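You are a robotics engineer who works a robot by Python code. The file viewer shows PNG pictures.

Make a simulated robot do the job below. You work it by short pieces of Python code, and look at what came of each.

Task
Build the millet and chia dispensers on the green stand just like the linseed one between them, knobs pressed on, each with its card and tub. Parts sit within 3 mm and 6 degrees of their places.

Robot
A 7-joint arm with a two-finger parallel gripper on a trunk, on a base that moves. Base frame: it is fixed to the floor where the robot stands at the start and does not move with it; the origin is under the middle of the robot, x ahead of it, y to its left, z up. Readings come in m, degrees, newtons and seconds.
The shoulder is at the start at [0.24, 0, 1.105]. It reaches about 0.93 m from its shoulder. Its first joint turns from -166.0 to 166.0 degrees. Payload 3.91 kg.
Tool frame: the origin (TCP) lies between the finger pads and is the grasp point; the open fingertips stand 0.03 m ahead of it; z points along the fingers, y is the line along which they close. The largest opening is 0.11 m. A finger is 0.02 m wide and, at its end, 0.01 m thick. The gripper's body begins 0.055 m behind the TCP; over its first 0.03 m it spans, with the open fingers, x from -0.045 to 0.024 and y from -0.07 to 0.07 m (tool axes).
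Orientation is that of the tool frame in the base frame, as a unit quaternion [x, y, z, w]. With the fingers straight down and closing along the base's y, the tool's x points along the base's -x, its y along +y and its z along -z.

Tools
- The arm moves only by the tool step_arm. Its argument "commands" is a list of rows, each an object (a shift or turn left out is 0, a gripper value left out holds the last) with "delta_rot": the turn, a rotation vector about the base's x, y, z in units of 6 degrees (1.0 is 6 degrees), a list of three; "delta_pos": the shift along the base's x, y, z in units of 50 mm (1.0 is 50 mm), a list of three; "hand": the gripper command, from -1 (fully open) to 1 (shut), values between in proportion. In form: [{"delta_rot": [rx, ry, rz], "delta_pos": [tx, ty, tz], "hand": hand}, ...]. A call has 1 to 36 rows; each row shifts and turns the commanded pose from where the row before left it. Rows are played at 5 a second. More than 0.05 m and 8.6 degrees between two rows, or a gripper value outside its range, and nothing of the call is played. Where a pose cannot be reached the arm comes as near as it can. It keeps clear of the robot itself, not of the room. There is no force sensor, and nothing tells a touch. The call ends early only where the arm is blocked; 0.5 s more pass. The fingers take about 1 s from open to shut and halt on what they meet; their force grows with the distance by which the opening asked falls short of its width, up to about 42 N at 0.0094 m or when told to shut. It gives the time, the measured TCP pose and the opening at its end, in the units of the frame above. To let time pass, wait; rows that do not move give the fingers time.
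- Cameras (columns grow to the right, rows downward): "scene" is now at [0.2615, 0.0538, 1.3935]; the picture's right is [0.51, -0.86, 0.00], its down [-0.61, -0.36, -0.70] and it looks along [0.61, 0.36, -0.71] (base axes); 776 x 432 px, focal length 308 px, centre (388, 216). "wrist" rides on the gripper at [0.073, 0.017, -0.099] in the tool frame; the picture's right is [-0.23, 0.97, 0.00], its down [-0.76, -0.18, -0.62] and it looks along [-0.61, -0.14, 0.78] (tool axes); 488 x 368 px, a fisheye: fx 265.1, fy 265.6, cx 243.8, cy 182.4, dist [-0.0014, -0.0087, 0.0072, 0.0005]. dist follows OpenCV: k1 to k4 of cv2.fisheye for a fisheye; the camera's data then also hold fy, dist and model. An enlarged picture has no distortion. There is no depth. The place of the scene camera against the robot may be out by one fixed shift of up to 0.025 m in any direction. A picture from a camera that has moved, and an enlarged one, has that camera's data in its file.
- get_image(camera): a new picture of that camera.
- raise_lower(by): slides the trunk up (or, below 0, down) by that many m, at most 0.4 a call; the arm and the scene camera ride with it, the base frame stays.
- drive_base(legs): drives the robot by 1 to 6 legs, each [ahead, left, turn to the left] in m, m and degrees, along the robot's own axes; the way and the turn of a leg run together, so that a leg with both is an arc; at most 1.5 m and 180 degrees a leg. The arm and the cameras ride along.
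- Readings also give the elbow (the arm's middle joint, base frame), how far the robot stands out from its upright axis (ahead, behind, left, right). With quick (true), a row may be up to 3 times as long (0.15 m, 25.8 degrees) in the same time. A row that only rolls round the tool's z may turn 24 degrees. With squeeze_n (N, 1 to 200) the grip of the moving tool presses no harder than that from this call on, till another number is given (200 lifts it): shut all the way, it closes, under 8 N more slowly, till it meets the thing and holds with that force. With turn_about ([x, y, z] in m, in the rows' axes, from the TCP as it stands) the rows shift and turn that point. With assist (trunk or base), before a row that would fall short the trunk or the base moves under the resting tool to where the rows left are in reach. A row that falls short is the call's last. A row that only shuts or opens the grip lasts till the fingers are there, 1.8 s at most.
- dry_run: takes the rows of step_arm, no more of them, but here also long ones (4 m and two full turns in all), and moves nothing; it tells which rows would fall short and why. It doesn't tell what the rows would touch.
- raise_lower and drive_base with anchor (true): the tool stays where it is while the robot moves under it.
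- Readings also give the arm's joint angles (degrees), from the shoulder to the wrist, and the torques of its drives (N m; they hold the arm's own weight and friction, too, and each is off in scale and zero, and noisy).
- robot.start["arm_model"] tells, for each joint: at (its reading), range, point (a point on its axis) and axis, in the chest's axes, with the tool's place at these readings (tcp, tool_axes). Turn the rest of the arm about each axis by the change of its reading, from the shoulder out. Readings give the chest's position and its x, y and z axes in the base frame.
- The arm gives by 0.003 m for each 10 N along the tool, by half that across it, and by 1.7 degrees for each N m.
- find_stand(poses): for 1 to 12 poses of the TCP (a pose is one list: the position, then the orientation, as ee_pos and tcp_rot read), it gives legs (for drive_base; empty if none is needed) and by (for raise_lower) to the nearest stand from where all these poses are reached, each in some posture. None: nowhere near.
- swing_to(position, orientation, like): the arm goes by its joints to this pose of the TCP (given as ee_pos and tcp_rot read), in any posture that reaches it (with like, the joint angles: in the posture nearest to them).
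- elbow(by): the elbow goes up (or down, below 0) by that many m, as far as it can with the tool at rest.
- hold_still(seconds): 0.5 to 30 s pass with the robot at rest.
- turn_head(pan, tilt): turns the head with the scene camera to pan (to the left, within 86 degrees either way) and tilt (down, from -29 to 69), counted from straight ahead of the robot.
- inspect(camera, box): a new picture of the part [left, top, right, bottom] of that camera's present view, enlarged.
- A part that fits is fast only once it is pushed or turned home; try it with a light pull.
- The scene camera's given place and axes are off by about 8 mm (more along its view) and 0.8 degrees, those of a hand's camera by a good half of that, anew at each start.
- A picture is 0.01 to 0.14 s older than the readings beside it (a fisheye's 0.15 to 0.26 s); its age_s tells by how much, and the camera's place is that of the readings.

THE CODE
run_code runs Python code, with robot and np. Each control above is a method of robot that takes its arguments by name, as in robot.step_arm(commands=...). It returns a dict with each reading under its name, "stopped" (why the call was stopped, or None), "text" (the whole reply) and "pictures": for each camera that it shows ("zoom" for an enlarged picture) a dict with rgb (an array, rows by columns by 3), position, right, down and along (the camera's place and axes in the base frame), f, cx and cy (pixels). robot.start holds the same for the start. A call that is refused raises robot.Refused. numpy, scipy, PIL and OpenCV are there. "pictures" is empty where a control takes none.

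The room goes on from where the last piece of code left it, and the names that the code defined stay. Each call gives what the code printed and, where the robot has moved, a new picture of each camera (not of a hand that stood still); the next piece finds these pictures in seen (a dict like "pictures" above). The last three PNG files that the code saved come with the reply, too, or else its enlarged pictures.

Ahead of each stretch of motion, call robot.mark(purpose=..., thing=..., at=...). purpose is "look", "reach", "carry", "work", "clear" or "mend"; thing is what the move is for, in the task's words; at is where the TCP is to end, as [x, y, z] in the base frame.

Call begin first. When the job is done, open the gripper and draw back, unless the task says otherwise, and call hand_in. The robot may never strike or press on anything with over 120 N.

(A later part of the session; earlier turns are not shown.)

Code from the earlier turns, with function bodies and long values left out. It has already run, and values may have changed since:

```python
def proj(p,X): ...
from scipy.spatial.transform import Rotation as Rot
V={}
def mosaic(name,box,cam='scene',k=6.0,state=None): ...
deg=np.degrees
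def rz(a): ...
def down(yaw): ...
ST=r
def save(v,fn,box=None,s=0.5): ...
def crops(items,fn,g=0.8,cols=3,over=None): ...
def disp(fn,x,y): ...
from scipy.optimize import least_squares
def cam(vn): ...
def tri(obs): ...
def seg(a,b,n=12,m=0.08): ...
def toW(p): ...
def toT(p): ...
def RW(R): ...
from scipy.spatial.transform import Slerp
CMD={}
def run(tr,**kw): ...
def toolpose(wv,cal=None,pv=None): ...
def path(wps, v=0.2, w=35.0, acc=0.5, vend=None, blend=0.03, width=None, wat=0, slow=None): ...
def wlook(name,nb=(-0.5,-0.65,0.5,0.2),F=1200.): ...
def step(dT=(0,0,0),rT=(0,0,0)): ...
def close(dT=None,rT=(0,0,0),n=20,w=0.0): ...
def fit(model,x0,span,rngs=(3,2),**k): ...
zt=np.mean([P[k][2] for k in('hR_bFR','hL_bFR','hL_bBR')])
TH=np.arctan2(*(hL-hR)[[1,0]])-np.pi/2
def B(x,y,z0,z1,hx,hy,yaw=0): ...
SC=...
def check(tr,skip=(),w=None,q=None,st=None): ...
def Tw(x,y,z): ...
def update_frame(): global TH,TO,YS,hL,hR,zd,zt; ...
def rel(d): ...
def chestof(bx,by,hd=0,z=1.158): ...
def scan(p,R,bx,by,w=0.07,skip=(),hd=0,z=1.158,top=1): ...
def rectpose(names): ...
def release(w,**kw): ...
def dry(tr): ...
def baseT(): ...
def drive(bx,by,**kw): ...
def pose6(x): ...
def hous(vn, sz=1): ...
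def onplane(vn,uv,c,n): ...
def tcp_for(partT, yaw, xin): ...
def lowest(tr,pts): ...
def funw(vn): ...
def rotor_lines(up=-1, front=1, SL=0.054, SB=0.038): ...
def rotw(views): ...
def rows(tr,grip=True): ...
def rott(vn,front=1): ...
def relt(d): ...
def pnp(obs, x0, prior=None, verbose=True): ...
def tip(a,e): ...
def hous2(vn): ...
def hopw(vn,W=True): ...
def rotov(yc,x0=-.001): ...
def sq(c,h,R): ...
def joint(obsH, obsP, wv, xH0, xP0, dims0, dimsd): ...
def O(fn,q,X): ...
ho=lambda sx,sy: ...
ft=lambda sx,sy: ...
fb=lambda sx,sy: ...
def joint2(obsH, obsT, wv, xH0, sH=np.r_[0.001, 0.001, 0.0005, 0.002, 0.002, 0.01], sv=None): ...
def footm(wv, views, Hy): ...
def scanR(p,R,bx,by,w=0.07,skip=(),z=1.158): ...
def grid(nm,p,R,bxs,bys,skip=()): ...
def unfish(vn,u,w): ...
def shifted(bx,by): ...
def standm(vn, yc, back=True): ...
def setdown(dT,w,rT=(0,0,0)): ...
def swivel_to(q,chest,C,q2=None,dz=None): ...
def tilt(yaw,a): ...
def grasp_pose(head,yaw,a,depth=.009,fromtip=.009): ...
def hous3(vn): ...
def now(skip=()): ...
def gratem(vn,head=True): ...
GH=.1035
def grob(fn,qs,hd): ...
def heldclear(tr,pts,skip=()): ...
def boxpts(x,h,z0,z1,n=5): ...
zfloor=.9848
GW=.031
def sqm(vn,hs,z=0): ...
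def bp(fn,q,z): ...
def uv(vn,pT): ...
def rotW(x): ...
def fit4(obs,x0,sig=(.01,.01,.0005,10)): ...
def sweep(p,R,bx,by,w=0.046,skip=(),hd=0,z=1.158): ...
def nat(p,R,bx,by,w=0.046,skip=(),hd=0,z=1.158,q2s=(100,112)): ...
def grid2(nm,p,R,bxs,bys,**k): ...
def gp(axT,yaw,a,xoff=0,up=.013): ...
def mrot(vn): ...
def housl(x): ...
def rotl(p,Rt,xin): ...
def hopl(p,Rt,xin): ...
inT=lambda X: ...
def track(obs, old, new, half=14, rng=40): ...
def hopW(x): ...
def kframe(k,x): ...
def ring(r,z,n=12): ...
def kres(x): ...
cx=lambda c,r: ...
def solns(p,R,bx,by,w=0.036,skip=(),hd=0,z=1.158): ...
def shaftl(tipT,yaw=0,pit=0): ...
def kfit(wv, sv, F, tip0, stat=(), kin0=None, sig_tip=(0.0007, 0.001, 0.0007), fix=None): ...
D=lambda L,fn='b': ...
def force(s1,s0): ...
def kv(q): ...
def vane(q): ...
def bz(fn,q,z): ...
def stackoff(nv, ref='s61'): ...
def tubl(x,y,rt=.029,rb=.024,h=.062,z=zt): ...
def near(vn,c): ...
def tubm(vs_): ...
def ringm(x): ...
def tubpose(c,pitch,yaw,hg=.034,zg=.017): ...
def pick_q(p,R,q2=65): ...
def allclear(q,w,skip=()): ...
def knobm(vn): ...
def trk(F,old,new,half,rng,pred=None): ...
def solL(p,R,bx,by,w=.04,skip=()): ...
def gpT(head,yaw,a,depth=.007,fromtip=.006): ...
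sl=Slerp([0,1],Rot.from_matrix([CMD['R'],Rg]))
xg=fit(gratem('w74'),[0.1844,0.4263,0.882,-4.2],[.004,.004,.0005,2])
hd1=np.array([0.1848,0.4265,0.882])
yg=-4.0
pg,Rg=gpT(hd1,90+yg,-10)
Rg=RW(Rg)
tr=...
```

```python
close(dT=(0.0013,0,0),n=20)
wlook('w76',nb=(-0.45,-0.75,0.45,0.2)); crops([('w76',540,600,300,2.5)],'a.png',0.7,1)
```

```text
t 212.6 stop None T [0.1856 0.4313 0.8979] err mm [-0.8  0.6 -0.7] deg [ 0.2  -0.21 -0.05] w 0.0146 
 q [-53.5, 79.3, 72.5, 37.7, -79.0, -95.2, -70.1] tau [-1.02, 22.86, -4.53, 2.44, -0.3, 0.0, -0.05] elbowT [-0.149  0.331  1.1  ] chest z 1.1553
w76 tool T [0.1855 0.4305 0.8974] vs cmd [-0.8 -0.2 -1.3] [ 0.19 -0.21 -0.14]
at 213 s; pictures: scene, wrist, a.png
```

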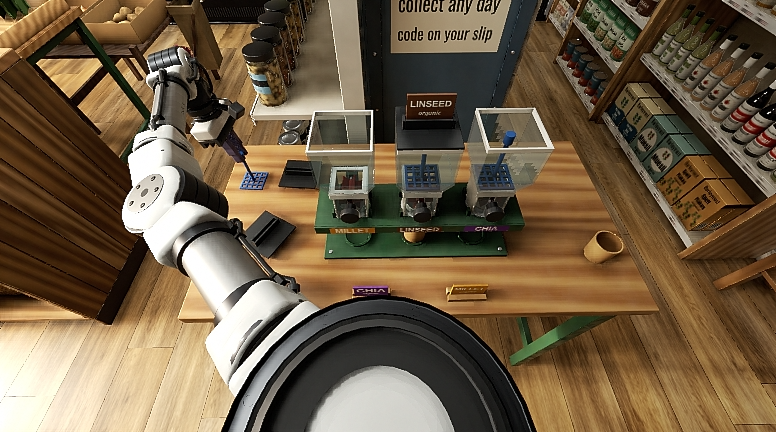

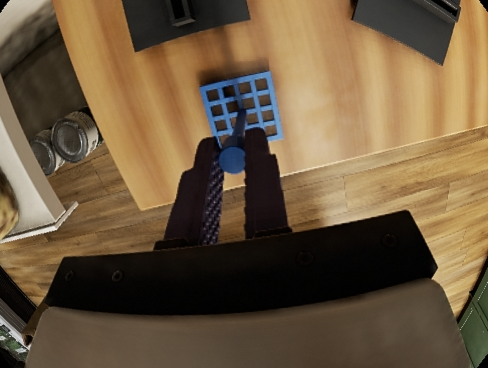

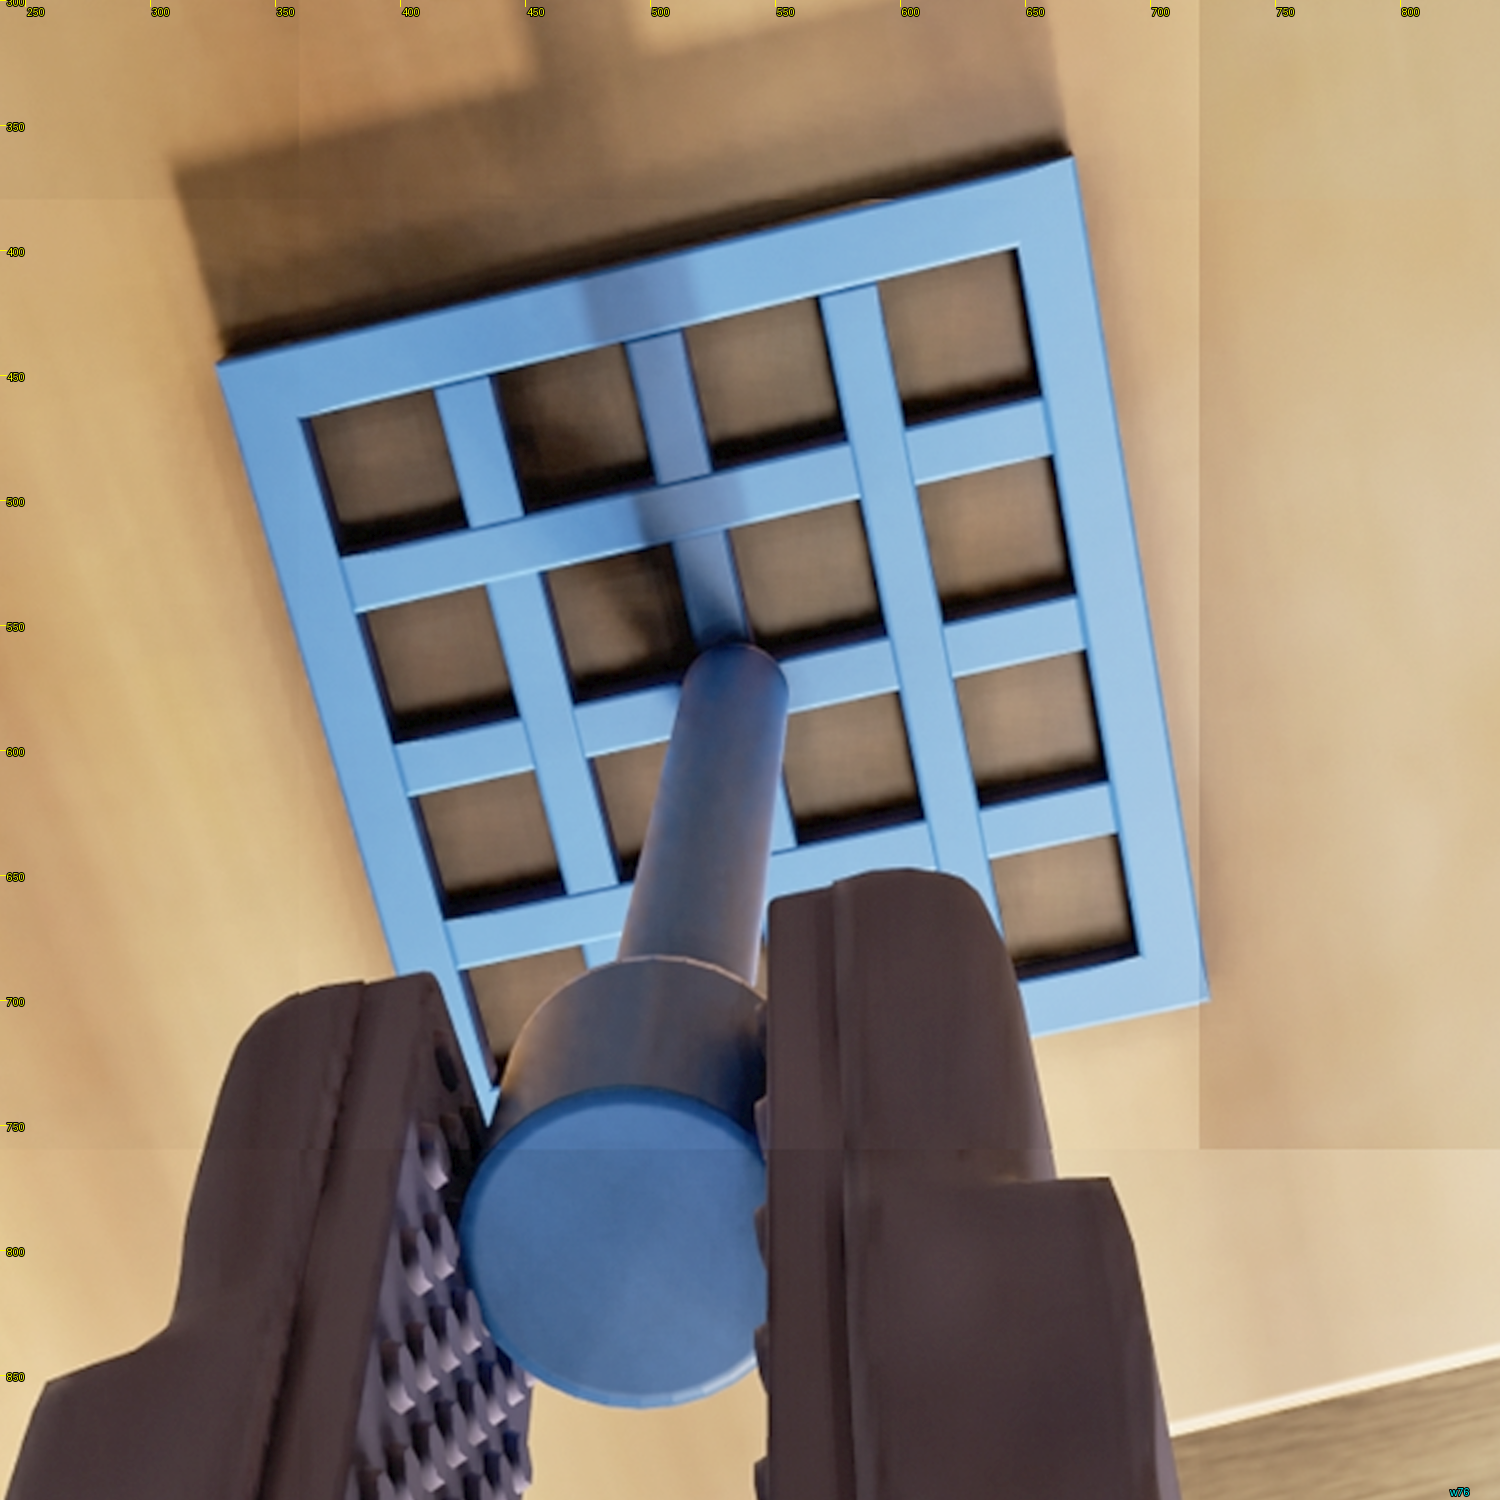

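```python
p,Rt=toolpose('w76'); x0=np.r_[(toW(hd1)-p)@Rt,Rot.from_matrix(Rt.T@RW(down(90+yg))).as_rotvec()]
ob=[('w76t',q,X) for _,q,X in grob('a',[(216,366),(1073,156),(1209,1000),None,(299,418),(1018,247),(1141,955),None],(628,1250))]
xin=pnp(ob,x0,prior=[.002,.001,.0007,.01,.01,.02])
SC.pop('grate1')
pP,RP=tcp_for((0.0,0.1355,zfloor+GH),90,xin); pT=toT(pP); print(pT.round(4))
tr=path([(rel((0,0,.06)),None),(Tw(0.13,0.36,1.14),None),(Tw(0.04,0.23,1.25),RP),(Tw(pT[0],pT[1],1.25),RP),(Tw(pT[0],pT[1],pT[2]+.013),RP)],v=0.2,blend=0.03,slow=(0.03,0.06))
Q=check(tr,skip=('hopM',)); heldclear(tr,boxpts(xin,(.031,.031),GH-.004,GH),skip=()); print([toT(t[0]).round(3).tolist() for t in tr[10:]])
if dry(tr):
    robot.mark(purpose='carry',thing='grate for the millet dispenser',at=[float(x) for x in pP])
    run(tr); print(now(('hopM',)))
    wlook('w77',nb=(-0.6,-0.75,0.6,0.2)); mosaic('s77',(305,150,465,240),state=ST)
    its=[('w77',720,560,390,1),('s77',*uv('s77',(0,.135,.99)),195,2)]; crops(its,'b.png',0.7,2)
```

```text
pnp [ 0.5 -0.4 16.8] [-0.08 -9.85 -0.09] res [-0.1 -0.3 -0.1  0.4  0.7  0.3 -0.5 -0.2 -0.1 -0.7  0.1  0.6  0.1  0.1] sd [0.2 0.1 0.3 1.4 1.7 2. ]
[-0.0004  0.1388  1.1047]
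22 rows; clear {'finger': (0.075, 'finger', 'lin', 19), 'hand': (0.066, 'cam', 'linC', 21), 'arm': (0.11, 'flange', 'linC', 21)} 
 q end [ -68.   84.   60.  117. -106. -112. -143.] limit margin [96. 27. 75. 30. 48. -8. 27.]
held 11table 40table 57lid1 80lid1 111lid1 144lid1 159wall 143hopM 115hopM 86hopM 59hopM 34hopM 24hopM 27hopM 25hopM 5hopM -28hopM -47hopM -44hopM -33hopM -21hopM -16hopM
[[0.073, 0.278, 1.21], [0.055, 0.252, 1.231], [0.038, 0.224, 1.247], [0.022, 0.19, 1.25], [0.008, 0.157, 1.248], [0.0, 0.14, 1.228], [-0.0, 0.139, 1.194], [-0.0, 0.139, 1.167], [-0.0, 0.139, 1.15], [-0.0, 0.139, 1.138], [-0.0, 0.139, 1.127], [-0.0, 0.139, 1.118]]
['every row is in reach']
t 217.4 stop None T [-0.0004  0.1375  1.1163] err mm [-0.  -1.3 -1.4] deg [-0.21  0.02  0.03] w 0.0146 
 q [-77.1, 103.6, 72.7, 116.9, -117.2, -91.6, -135.5] tau [-1.57, 12.56, -7.38, -2.72, -0.2, 0.18, 0.01] elbowT [-0.274  0.401  1.253] chest z 1.1571
{'finger': (0.076, 'finger', 'lin'), 'hand': (0.066, 'cam', 'linC'), 'arm': (0.111, 'flange', 'linC')}
w77 tool T [-0.0014  0.1375  1.1177] vs cmd [-0.9 -1.3 -0. ] [-0.2  -0.01 -0.  ]
at 217 s; pictures: scene, wrist, b.png
```

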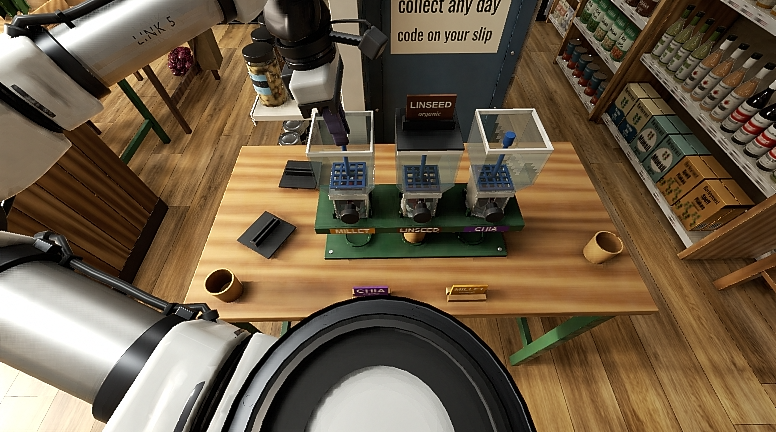

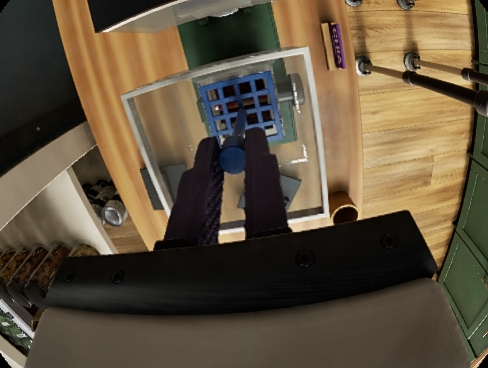

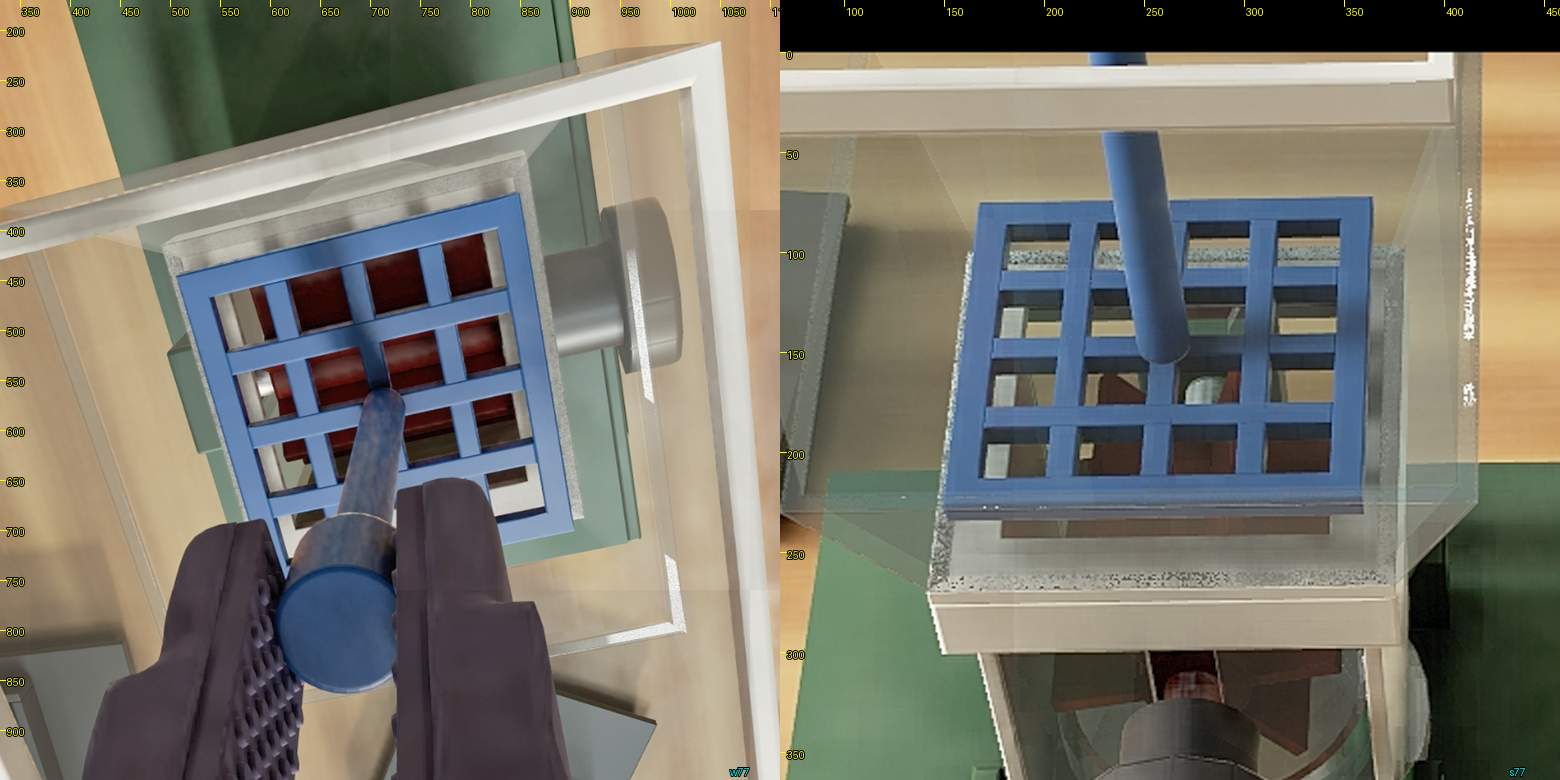

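```python
c,R=pose6(xin); inT=lambda X: c+R@np.array(X,float); h=.0352; zg_=GH-.004
obsH=[O('b',(163,244),[-h,-h,0]),O('b',(526,151),[h,-h,0]),O('b',(583,518),[h,h,0]),O('b',(721,42),[.049,-.049,-.1154]),
      O('b',(927,592),[h,h,0]),O('b',(1395,585),[h,-h,0]),O('b',(1406,246),[-h,-h,0]),O('b',(968,251),[-h,h,0])]
obsT=[O('b',(176,276),inT([GW,-GW,zg_])),O('b',(518,193),inT([GW,GW,zg_])),O('b',(574,531),inT([-GW,GW,zg_])),
      O('b',(979,203),inT([-GW,-GW,zg_])),O('b',(1373,197),inT([GW,-GW,zg_])),O('b',(1365,495),inT([GW,GW,zg_])),O('b',(945,501),inT([-GW,GW,zg_]))]
xH=joint2(obsH,obsT,'w77',np.r_[0,.1355,zfloor,0,0,0],sv='s77')
p,Rt=toolpose('w77'); fc=toT(p+Rt@inT([0,0,GH])); Rr=rz(-TH)@Rt@R
print('grate',fc.round(4),'tilt',deg(Rot.from_matrix(Rr@down(90).T).as_rotvec()).round(2),'floor-grate',((xH[:3]-fc)*1e3).round(1))
```

```text
H [0.0002 0.1346 0.9846] [-0.03  0.03 -0.05] pv [ 0.1  0.5 -0.3] [0.12 0.02 0.03] 
 res [-2.2  0.4  1.3  3.2  1.4 -0.2  0.  -0.2  1.2  0.1  1.5  0.3  0.7  0.1  1.3  0.6  0.3  0.2  1.1 -0.2  0.2 -0.6 -1.2 -1.5 -0.1 -1.4 -1.2  0.7 -2.2  0.9]
grate [-0.0009  0.1348  0.9976] tilt [-0.08  0.01  0.02] floor-grate [  1.1  -0.2 -13. ]
at 217 s; pictures: none, as the robot has not moved
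```

```python
run([step((0.0009,0,-0.004)),step((0.0009,0,-0.009)),step((0.0009,0,-0.0124))])
mosaic('s78',(305,150,465,240),state=ST)
g=[toW(sq(np.array([0,y,zfloor+.004]),GW,np.eye(3))) for y in(.135,0)]
crops([('s78',*uv('s78',(0,y,.99)),150,2.5) for y in(.135,0)],'a.png',0.7,2,over=g)
its=[]
for vn,P in[('s39',(0.197,0.297,.79)),('w45',(0.197,0.297,.79)),('w73',(0.197,0.297,.79)),('s39',(0.007,0.348,.79)),('w44',(0.007,0.348,.79)),('s74',(0.007,0.348,.79)),('s39',(0,0,1.12)),('s40',(0,0,1.12)),('w40',(0,0,1.12))]:
    u=uv(vn,P); d=(Tw(*P)-cam(vn)['position'])@cam(vn)['along']; hf=V[vn]['f']*0.078/d; its.append((vn,u[0],u[1],hf,260/hf))
crops(its,'b.png',0.45,3)
```

```text
t 218.5 stop None T [0.0003 0.1384 1.1048] err mm [-0.2 -0.4 -0.5] deg [-0.21  0.02  0.03] w 0.0146 
 q [-77.2, 103.5, 74.2, 117.4, -116.4, -90.2, -135.1] tau [-1.4, 12.55, -7.78, -2.51, -0.27, 0.23, -0.04] elbowT [-0.276  0.403  1.25 ] chest z 1.1571
at 218 s; pictures: scene, wrist, a.png, b.png
```

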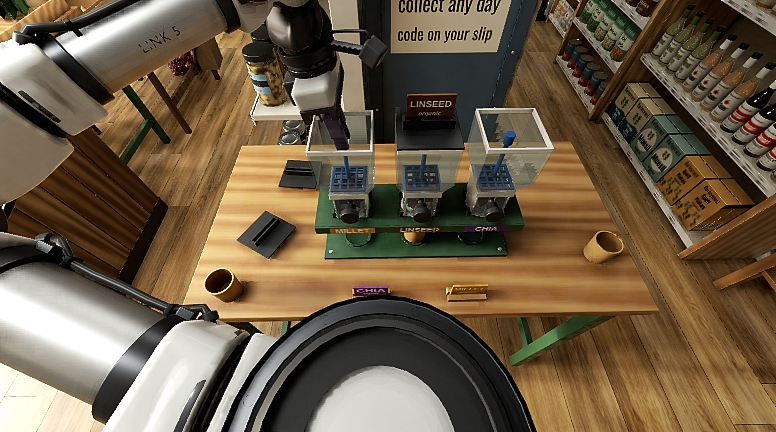

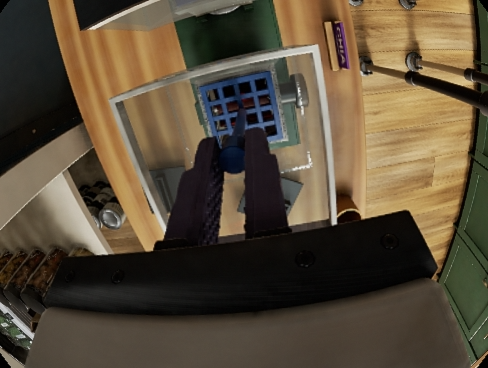

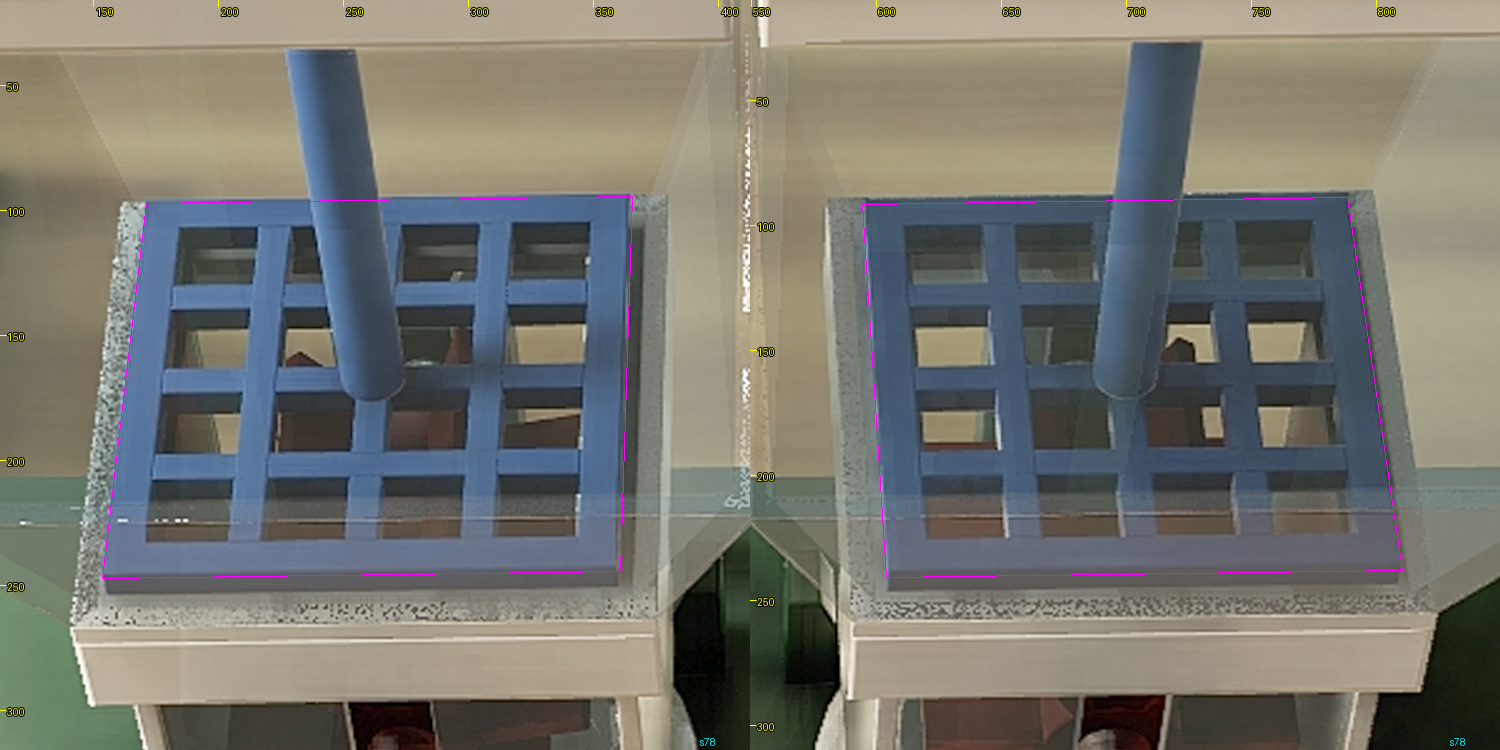

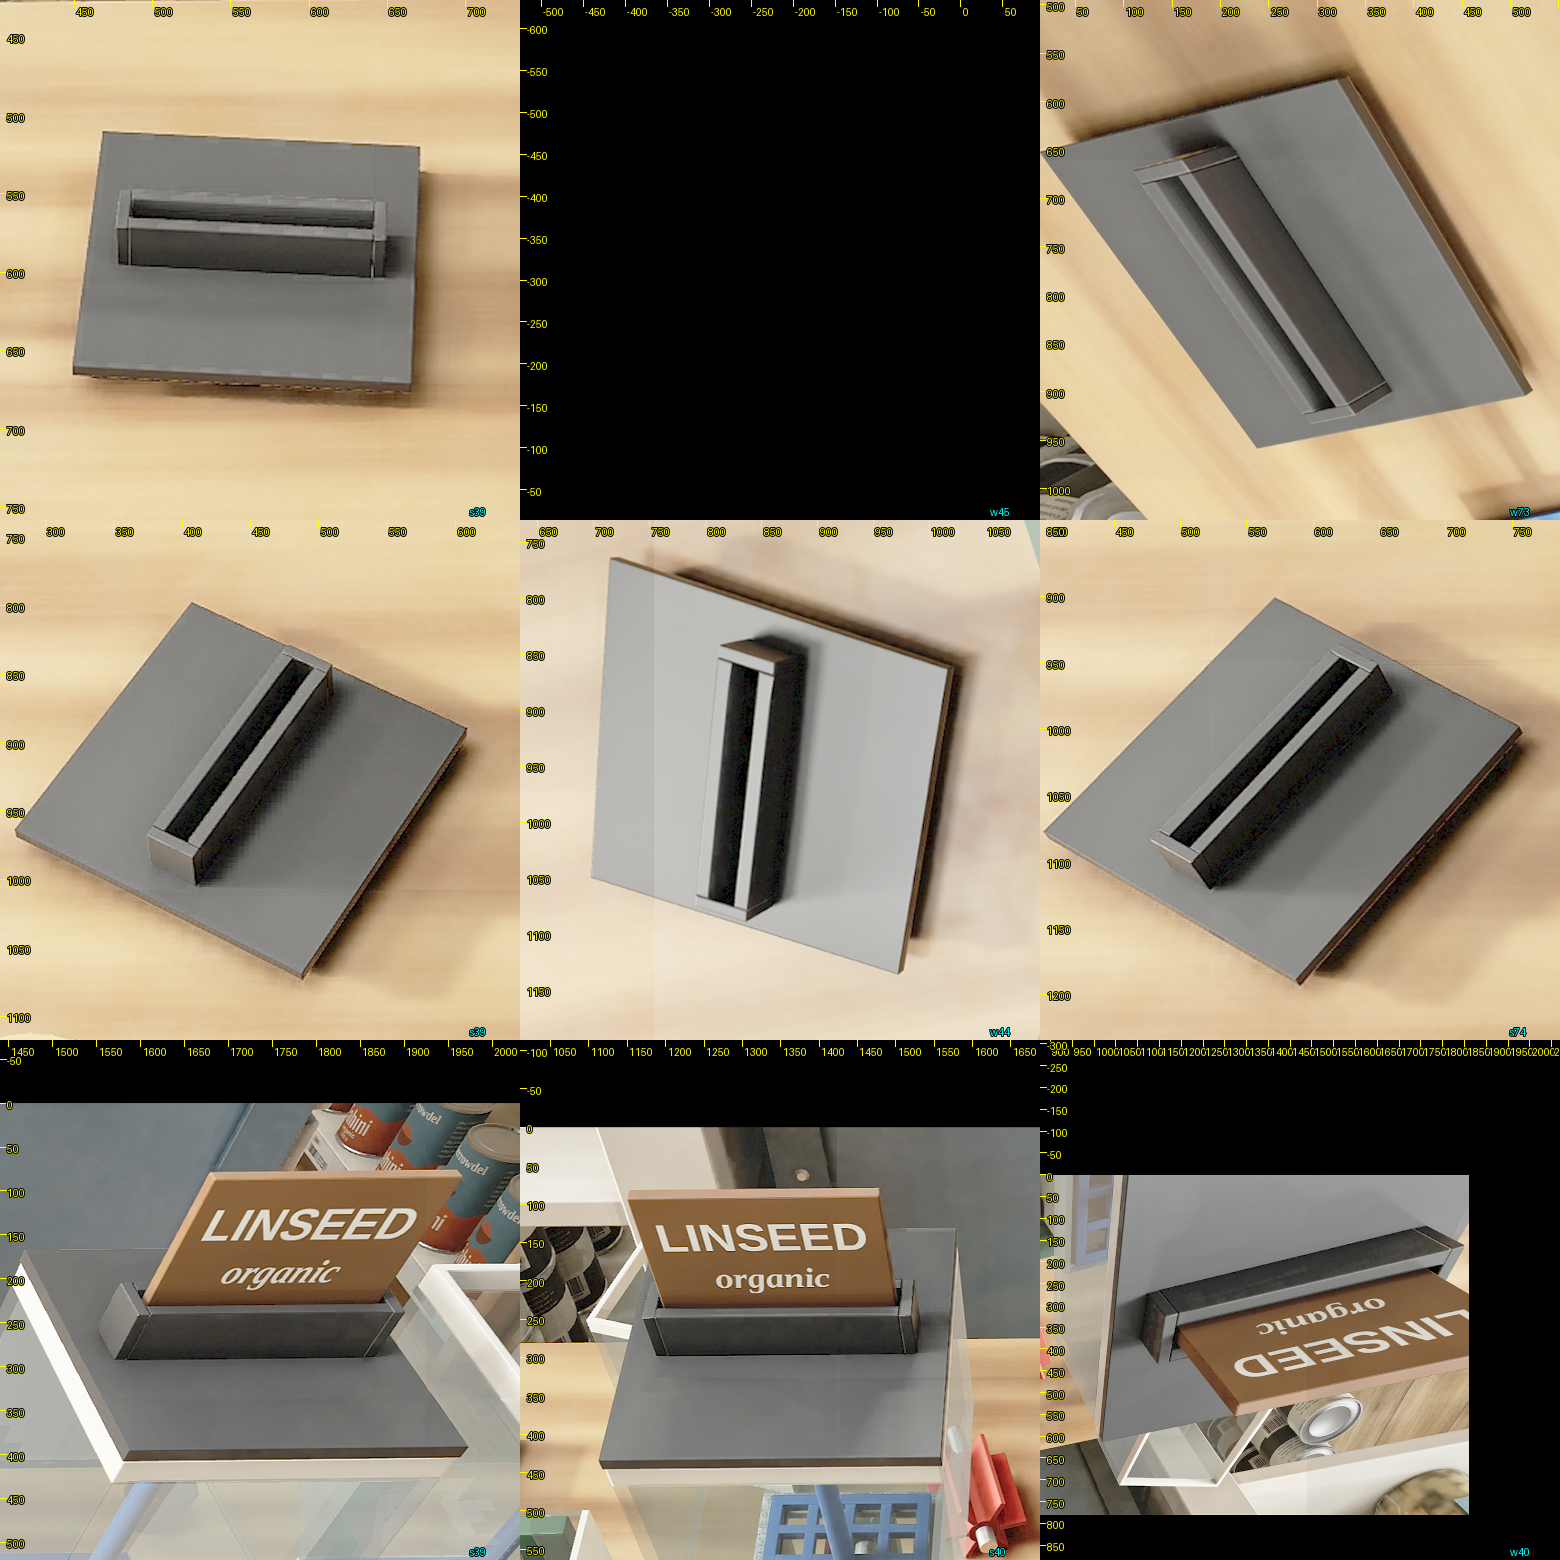

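```python
LP=[('l1',(103,131),'p',-1,-1),('l1',(420,147),'p',1,-1),('l1',(411,383),'p',1,1),('l1',(73,366),'p',-1,1),
('l1',(121,189),'h',-1,-1),('l1',(387,202),'h',1,-1),('l1',(386,236),'h',1,1),('l1',(117,221),'h',-1,1),('l1',(118,263),'b',-1,1),('l1',(385,276),'b',1,1),
('l1',(1042,152),'p',1,-1),('l1',(1339,79),'p',1,1),('l1',(1526,394),'p',-1,1),('l1',(1257,448),'p',-1,-1),('l1',(1135,171),'h',1,-1),('l1',(1183,160),'h',1,1),('l1',(1354,415),'h',-1,1),('l1',(1310,423),'h',-1,-1),('l1',(1230,146),'b',1,1),('l1',(1392,391),'b',-1,1),
('l2',(192,602),'p',1,-1),('l2',(467,728),'p',1,1),('l2',(302,973),'p',-1,1),('l2',(15,830),'p',-1,-1),('l2',(148,833),'h',-1,-1),('l2',(195,854),'h',-1,1),('l2',(333,667),'h',1,1),('l2',(289,645),'h',1,-1),('l2',(196,885),'b',-1,1),
('l2',(611,560),'p',1,-1),('l2',(947,668),'p',1,1),('l2',(898,974),'p',-1,1),('l2',(591,877),'p',-1,-1),('l2',(719,645),'h',1,-1),('l2',(775,662),'h',1,1),('l2',(747,921),'h',-1,1),('l2',(695,904),'h',-1,-1),
('l2',(1275,598),'p',1,-1),('l2',(1518,726),'p',1,1),('l2',(1296,980),'p',-1,1),('l2',(1044,832),'p',-1,-1),('l2',(1151,840),'h',-1,-1),('l2',(1192,864),'h',-1,1),('l2',(1378,665),'h',1,1),('l2',(1211,889),'b',-1,1),
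('ll',(128,1450),'p',-1,1),('ll',(468,1447),'p',1,1),('ll',(140,1316),'h',-1,1),('ll',(404,1313),'h',1,1),('ll',(120,1284),'h',-1,-1),('ll',(116,1358),'b',-1,1),('ll',(374,1356),'b',1,1),
('ll',(599,1461),'p',-1,1),('ll',(941,1457),'p',1,1),('ll',(955,1228),'p',1,-1),('ll',(642,1318),'h',-1,1),('ll',(918,1314),'h',1,1),('ll',(915,1279),'h',1,-1),('ll',(653,1356),'b',-1,1),('ll',(916,1353),'b',1,1)]
LO=[(k,*disp('b',*q),t,a,b_) for k,q,t,a,b_ in LP]; vs=sorted({o[1] for o in LO}); CM={vn:cam(vn) for vn in vs}
def lres(x):
    lw,hl,hw,hh=x[:4]; off=x[16:].reshape(-1,2); o=[]
    for k,vn,q,t,a,b_ in LO:
        xx=x[4+4*['l1','l2','ll'].index(k):][:4]; X={'p':[a*lw,b_*lw,0],'h':[a*hl,b_*hw,-hh],'b':[a*hl,b_*hw,0]}[t]
        o.append(proj(CM[vn],toW(xx[:3])+RW(down(xx[3]))@X)[0]+off[vs.index(vn)]-q)
    return np.r_[np.concatenate(o),np.concatenate([off[i]/(1.5 if vn[0]=='s' else 6) for i,vn in enumerate(vs)]),(x[6]-x[10])/.0002]
s=least_squares(lres,np.r_[.049,.04,.007,.015,.197,.297,.79,85,.007,.348,.79,150,0,0,1.1047,90,np.zeros(2*len(vs))],x_scale=np.r_[[.001]*4,[.001,.001,.001,1]*3,np.ones(2*len(vs))],loss='soft_l1')
print(s.x[:16].round(4),np.sqrt((s.fun**2).mean()).round(2),np.abs(s.fun).max().round(1))
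print('card top',toT(tri([disp('b',213,1177),disp('b',628,1198)])).round(4),toT(tri([disp('b',462,1175),disp('b',880,1197)])).round(4),toT(tri([disp('b',209,1171),disp('b',628,1191)])).round(4))
```

```text
[  0.0494   0.0397   0.0078   0.0158   0.2011   0.2997   0.7893  85.0111   0.0083   0.353    0.7892 149.4298   0.0001   0.0001   1.1048  90.1483] 1.26 9.8
card top [-0.0008  0.0348  1.1597] [-0.0013 -0.035   1.1598] [0.0017 0.0351 1.16  ]
at 218 s; pictures: none, as the robot has not moved
```

```python
LW,LHL,LHW,LHH,LTH=.0494,.0397,.0078,.0158,.0107
xl1=np.array([.2011,.2997,.7893,85.0]); xl2=np.array([.0083,.353,.7892,149.4])
SC['lid1']=B(*xl1[:2],zt,.7893,LW,LW,85); SC['lid2']=B(*xl2[:2],zt,.7893,LW,LW,149.4)
robot.mark(purpose='clear',thing='grate for the millet dispenser',at=[float(x) for x in rel((0,0,.06))])
release(0.036); print(ST['grip_width'])
pl=np.array([xl1[0],xl1[1],xl1[2]+.033]); Rl=RW(down(85))
tr=path([(rel((0,0,.06)),None),(Tw(0.06,0.21,1.16),None),(Tw(0.18,0.29,1.0),Rl),(Tw(pl[0],pl[1],0.90),Rl),(Tw(pl[0],pl[1],pl[2]+.028),Rl)],v=0.22,blend=0.03,slow=(0.01,0.07))
Q=check(tr); print([allclear(q,.036)[0] for q in Q[:1]])
chest=np.array(ST['chest position']); C=np.array(ST['chest axes']).T
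print([allclear(q,.036)[0] for q in Q])
def lidl(c,R):
    L=[sq(c,LW,R)]; P=np.array([[1,1],[1,-1],[-1,-1],[-1,1],[1,1]])
    L.append(c+np.c_[P*[LHL,LHW],[-LHH]*5]@R.T); return L
def lidm(vn):
    def m(x):
        c=toW(x[:3]); R=RW(down(x[3])); L=[]
        for s in(1,-1):
            L+=[seg([-LW,s*LW,0],[LW,s*LW,0],20),seg([s*LW,-LW,0],[s*LW,LW,0],20),seg([-LHL,s*LHW,-LHH],[LHL,s*LHW,-LHH],14)]
        return [(vn,c+l@R.T) for l in L]
    return m
if dry(tr):
    robot.mark(purpose='reach',thing='lid for the millet dispenser',at=[float(x) for x in Tw(*pl)])
    run(tr); wlook('w79',nb=(-0.6,-0.8,0.6,0.25))
    x=fit(lidm('w79'),xl1,[.003,.003,.001,1.5]); p,Rt=toolpose('w79'); print('lid - tool',((x[:3]-toT(p))*1e3).round(1))
    crops([('w79',720,620,620,1)],'a.png',0.5,1,over=lidl(toW(x[:3]),RW(down(x[3]))))
```

```text
0.0355
15 rows; clear {'finger': (-0.017, 'finger', 'hopM', 0), 'hand': (0.065, 'cam', 'linC', 0), 'arm': (0.106, 'elbow', 'hopM', 14)} 
 q end [-55.  85.  99.  65. -89. -80. -97.] limit margin [87. 17. 48. 30. 43. 17. 37.]
[(126, 'body', 'lin')]
[(-17, 'finger', 'hopM'), (12, 'finger', 'hopM'), (30, 'finger', 'hopM'), (28, 'finger', 'hopM'), (24, 'finger', 'hopM'), (40, 'finger', 'hopM'), (67, 'finger', 'hopM'), (72, 'cam', 'hopM'), (75, 'cam', 'hopM'), (89, 'cam', 'hopM'), (92, 'body', 'shelf'), (86, 'body', 'shelf'), (59, 'finger', 'lid1'), (41, 'finger', 'lid1'), (31, 'finger', 'lid1')]
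['every row is in reach']
t 222.6 stop None T [0.2008 0.2973 0.8477] err mm [-0.3 -2.4 -2.6] deg [-0.03 -0.16  0.09] w 0.0355 
 q [-54.9, 84.6, 98.7, 65.2, -88.7, -79.7, -97.3] tau [-1.59, 20.61, -7.28, -0.17, 0.02, 0.12, -0.05] elbowT [-0.155  0.337  1.12 ] chest z 1.1571
w79 tool T [0.2014 0.299  0.8492] vs cmd [ 0.3 -0.7 -1.1] [-0.03 -0.08  0.06]
score 0.89 {'w79': (0.7, 0.56)} [ 0.2002  0.3003  0.7884 85.0252]
lid - tool [ -1.2   1.2 -60.8]
at 223 s; pictures: scene, wrist, a.png
```

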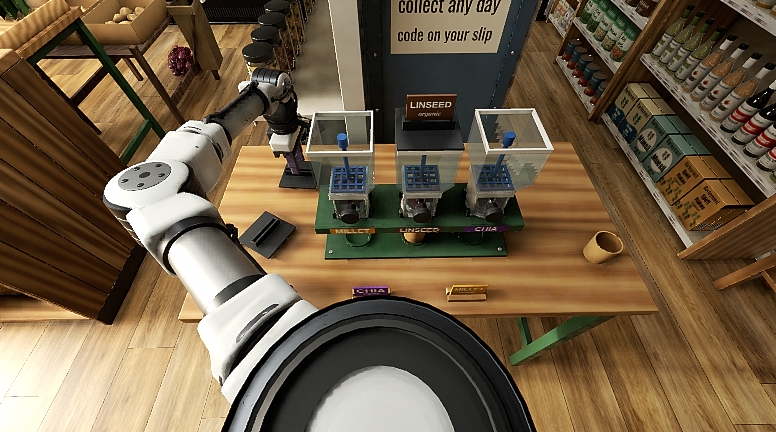

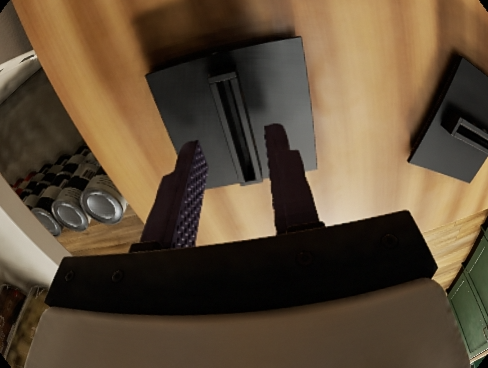

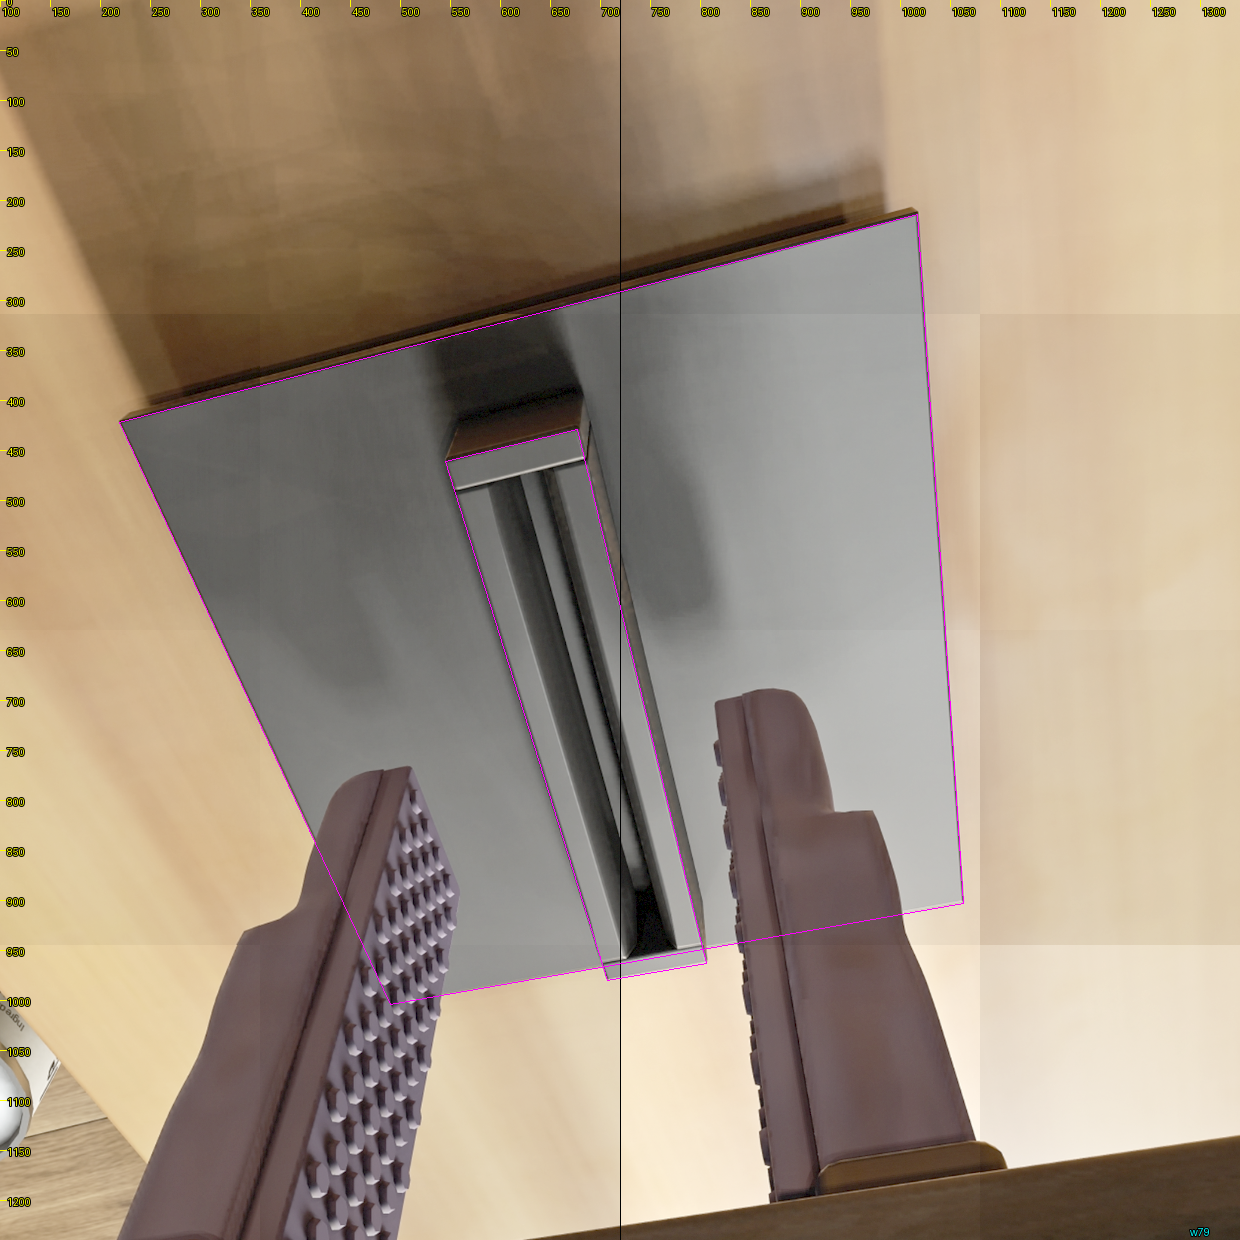

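```python
tr=path([(rel((-0.001,0.001,-0.012)),None),(rel((-0.001,0.001,-0.0265)),None)],v=0.06,blend=0.005); run(tr)
close(n=22)
wlook('w80',nb=(-0.7,-0.8,0.7,0.3))
x=fit(lidm('w80'),xl1,[.004,.004,.002,1.5]); p,Rt=toolpose('w80')
xin=np.r_[(toW(x[:3])-p)@Rt,Rot.from_matrix(Rt.T@RW(down(x[3]))).as_rotvec()]; print(xin[:3].round(4),deg(xin[3:]).round(2))
crops([('w80',840,660,660,1)],'a.png',0.5,1,over=lidl(toW(x[:3]),RW(down(x[3]))))
SC.pop('lid1')
for y in(.135,-.135): fit(sqm(['s74'],(.049,.046)),[0,y,1.100,0],[.004,.003,.0002,1.5])
```

```text
t 223.6 stop None T [0.2013 0.3012 0.8218] err mm [ 1.2  0.5 -2. ] deg [-0.12 -0.23  0.09] w 0.0355 
 q [-54.5, 82.1, 99.3, 63.3, -87.1, -78.1, -96.2] tau [-1.59, 20.85, -6.99, 0.08, -0.01, 0.1, -0.05] elbowT [-0.152  0.337  1.102] chest z 1.157
t 225.4 stop None T [0.2012 0.3015 0.8222] err mm [ 1.1  0.8 -1.6] deg [-0.12 -0.23  0.09] w 0.0149 
 q [-54.5, 82.2, 99.3, 63.3, -87.0, -78.1, -96.2] tau [-1.54, 20.29, -7.09, -0.07, -0.03, 0.13, 0.01] elbowT [-0.153  0.334  1.101] chest z 1.157
w80 tool T [0.2004 0.3026 0.8222] vs cmd [ 0.3  1.9 -1.6] [-0.08 -0.2   0.18]
score 0.8 {'w80': (0.36, 0.69)} [ 0.2005  0.3002  0.791  85.1707]
[ 0.0024 -0.0002  0.0312] [-0.2  -0.07  0.01]
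score 0.97 {'s74': (0.42, 0.64)} [-0.      0.1351  1.0999  0.0308]
score 0.91 {'s74': (0.49, 0.66)} [ 0.0006 -0.1336  1.1    -0.0847]
at 225 s; pictures: scene, wrist, a.png
```

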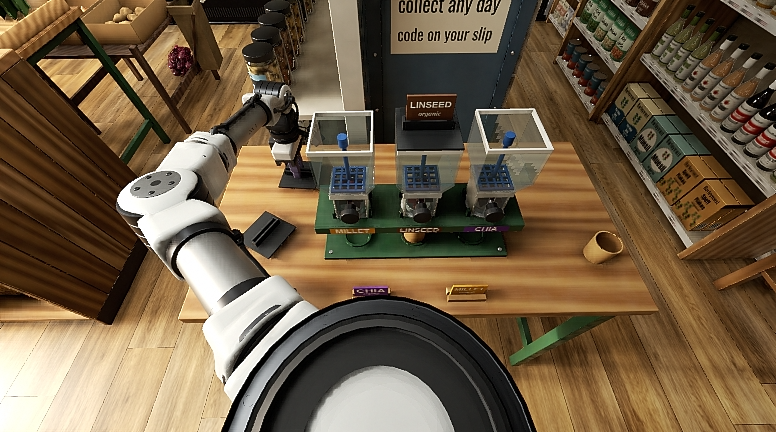

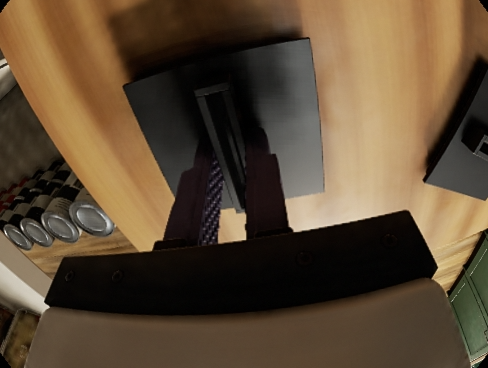

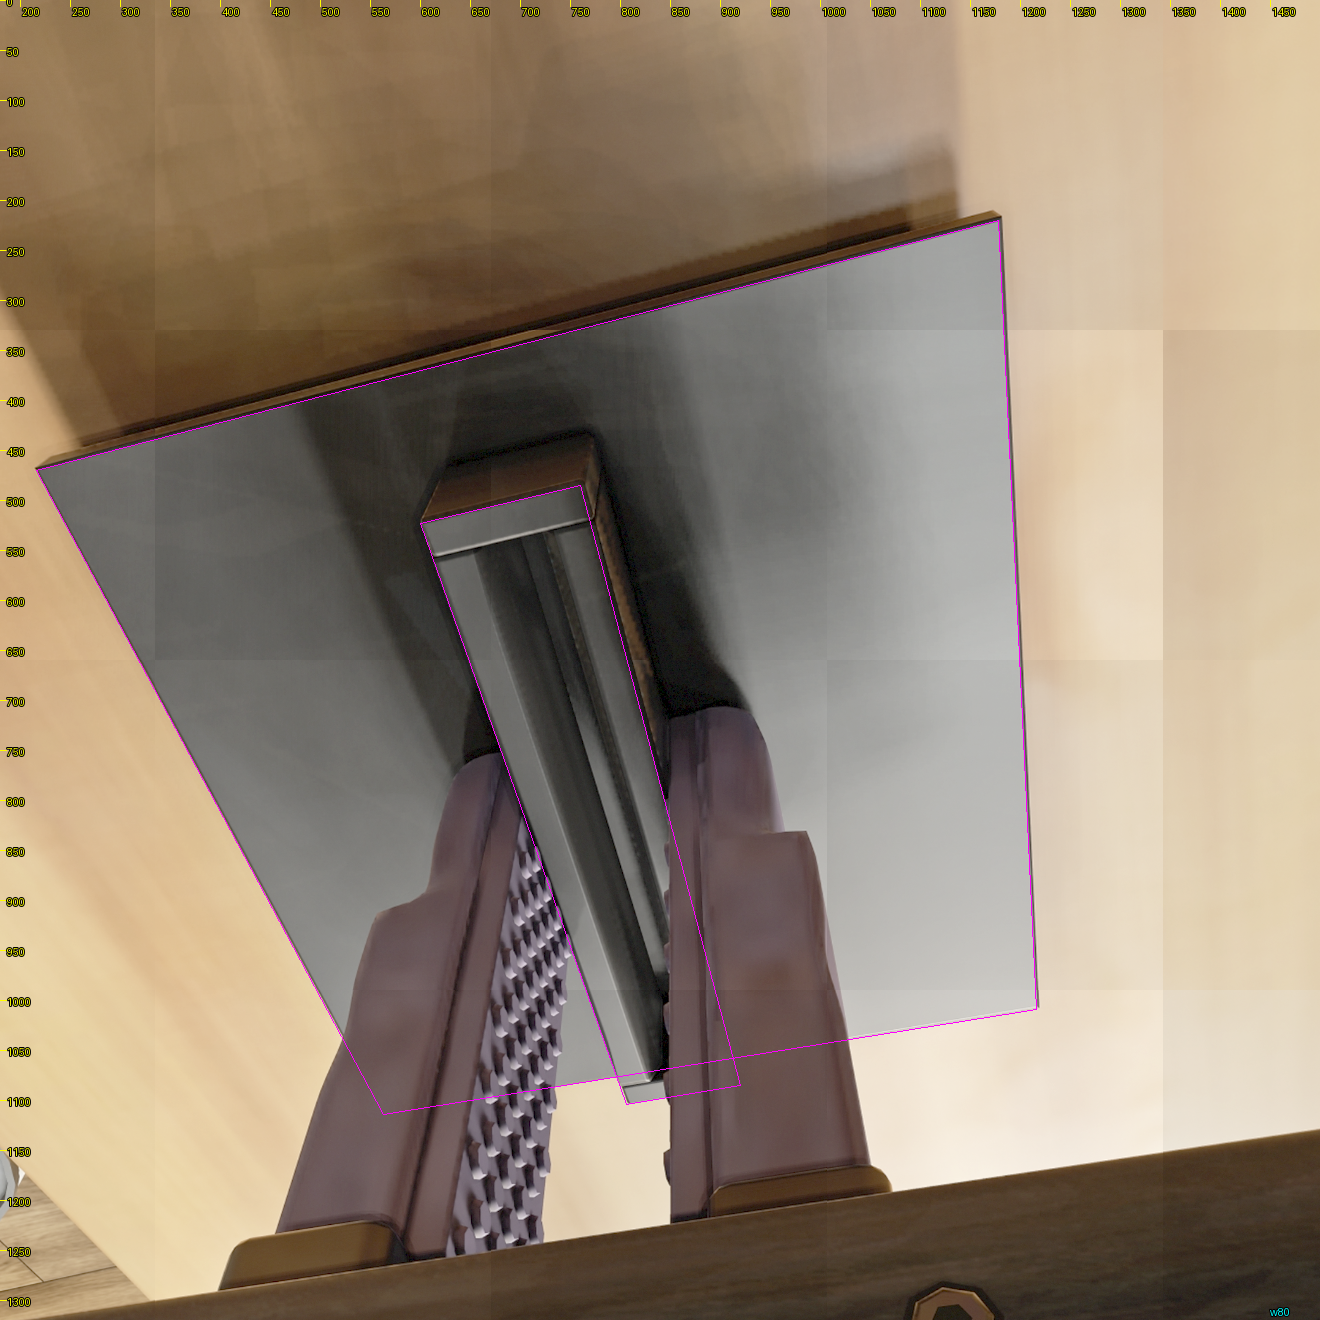

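```python
xin[2]=0.0316
pP,RP=tcp_for((0.0,0.1351,1.1048),90,xin); pT=toT(pP); print(pT.round(4))
tr=path([(rel((0,0,.08)),None),(Tw(0.16,0.28,1.10),None),(Tw(0.08,0.21,1.185),RP),(Tw(pT[0],pT[1]+.001,1.185),RP),(Tw(pT[0],pT[1]+.001,pT[2]+.0135),RP)],v=0.2,blend=0.025,slow=(0.015,0.05))
Q=check(tr); heldclear(tr,boxpts(xin,(LW,LW),0,LTH))
if dry(tr):
    robot.mark(purpose='carry',thing='lid for the millet dispenser',at=[float(x) for x in pP])
    run(tr); print(now())
    wlook('w81',nb=(-0.7,-0.8,0.7,0.3)); mosaic('s81',(295,85,470,175),state=ST)
    crops([('w81',680,560,520,.75),('s81',*uv('s81',(0,.135,1.105)),260,1.5)],'b.png',0.55,2)
    crops([(vn,*uv(vn,(x_,y_,1.105)),hf,260/hf) for vn,x_,y_,hf in[('w81',.049,.086,110),('w81',-.049,.086,110),('s81',-.049,.184,52),('s81',-.049,.086,52),('s81',.049,.184,52),('s81',.049,.086,52)]],'c.png',0.55,3)
```

```text
[-0.0003  0.1375  1.1364]
18 rows; clear {'finger': (0.017, 'finger', 'hopM', 17), 'hand': (0.078, 'cam', 'linC', 17), 'arm': (0.105, 'elbow', 'hopM', 0)} 
 q end [ -74.  110.   71.  115. -117.  -97. -138.] limit margin [90. 12. 48. 32. 45. 12. 34.]
held 13table 43table 81table 84wall 82wall 93hopM 84hopM 74hopM 51hopM 22hopM 20hopM 37hopM 39hopM 39hopM 32hopM 22hopM 12hopM 4hopM
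['every row is in reach']
t 229.5 stop None T [0.0003 0.1377 1.1496] err mm [ 0.6 -0.8 -0.3] deg [-0.29 -0.08 -0.28] w 0.0149 
 q [-74.6, 111.4, 71.3, 115.3, -117.4, -96.2, -137.0] tau [-1.23, 11.42, -7.27, -3.73, 0.07, 0.13, 0.03] elbowT [-0.267  0.38   1.296] chest z 1.1554
{'finger': (0.016, 'finger', 'hopM'), 'hand': (0.078, 'cam', 'linC'), 'arm': (0.117, 'flange', 'linC')}
w81 tool T [-0.0001  0.1385  1.1502] vs cmd [0.2 0.  0.3] [-0.2  -0.13 -0.35]
at 229 s; pictures: scene, wrist, b.png, c.png
```

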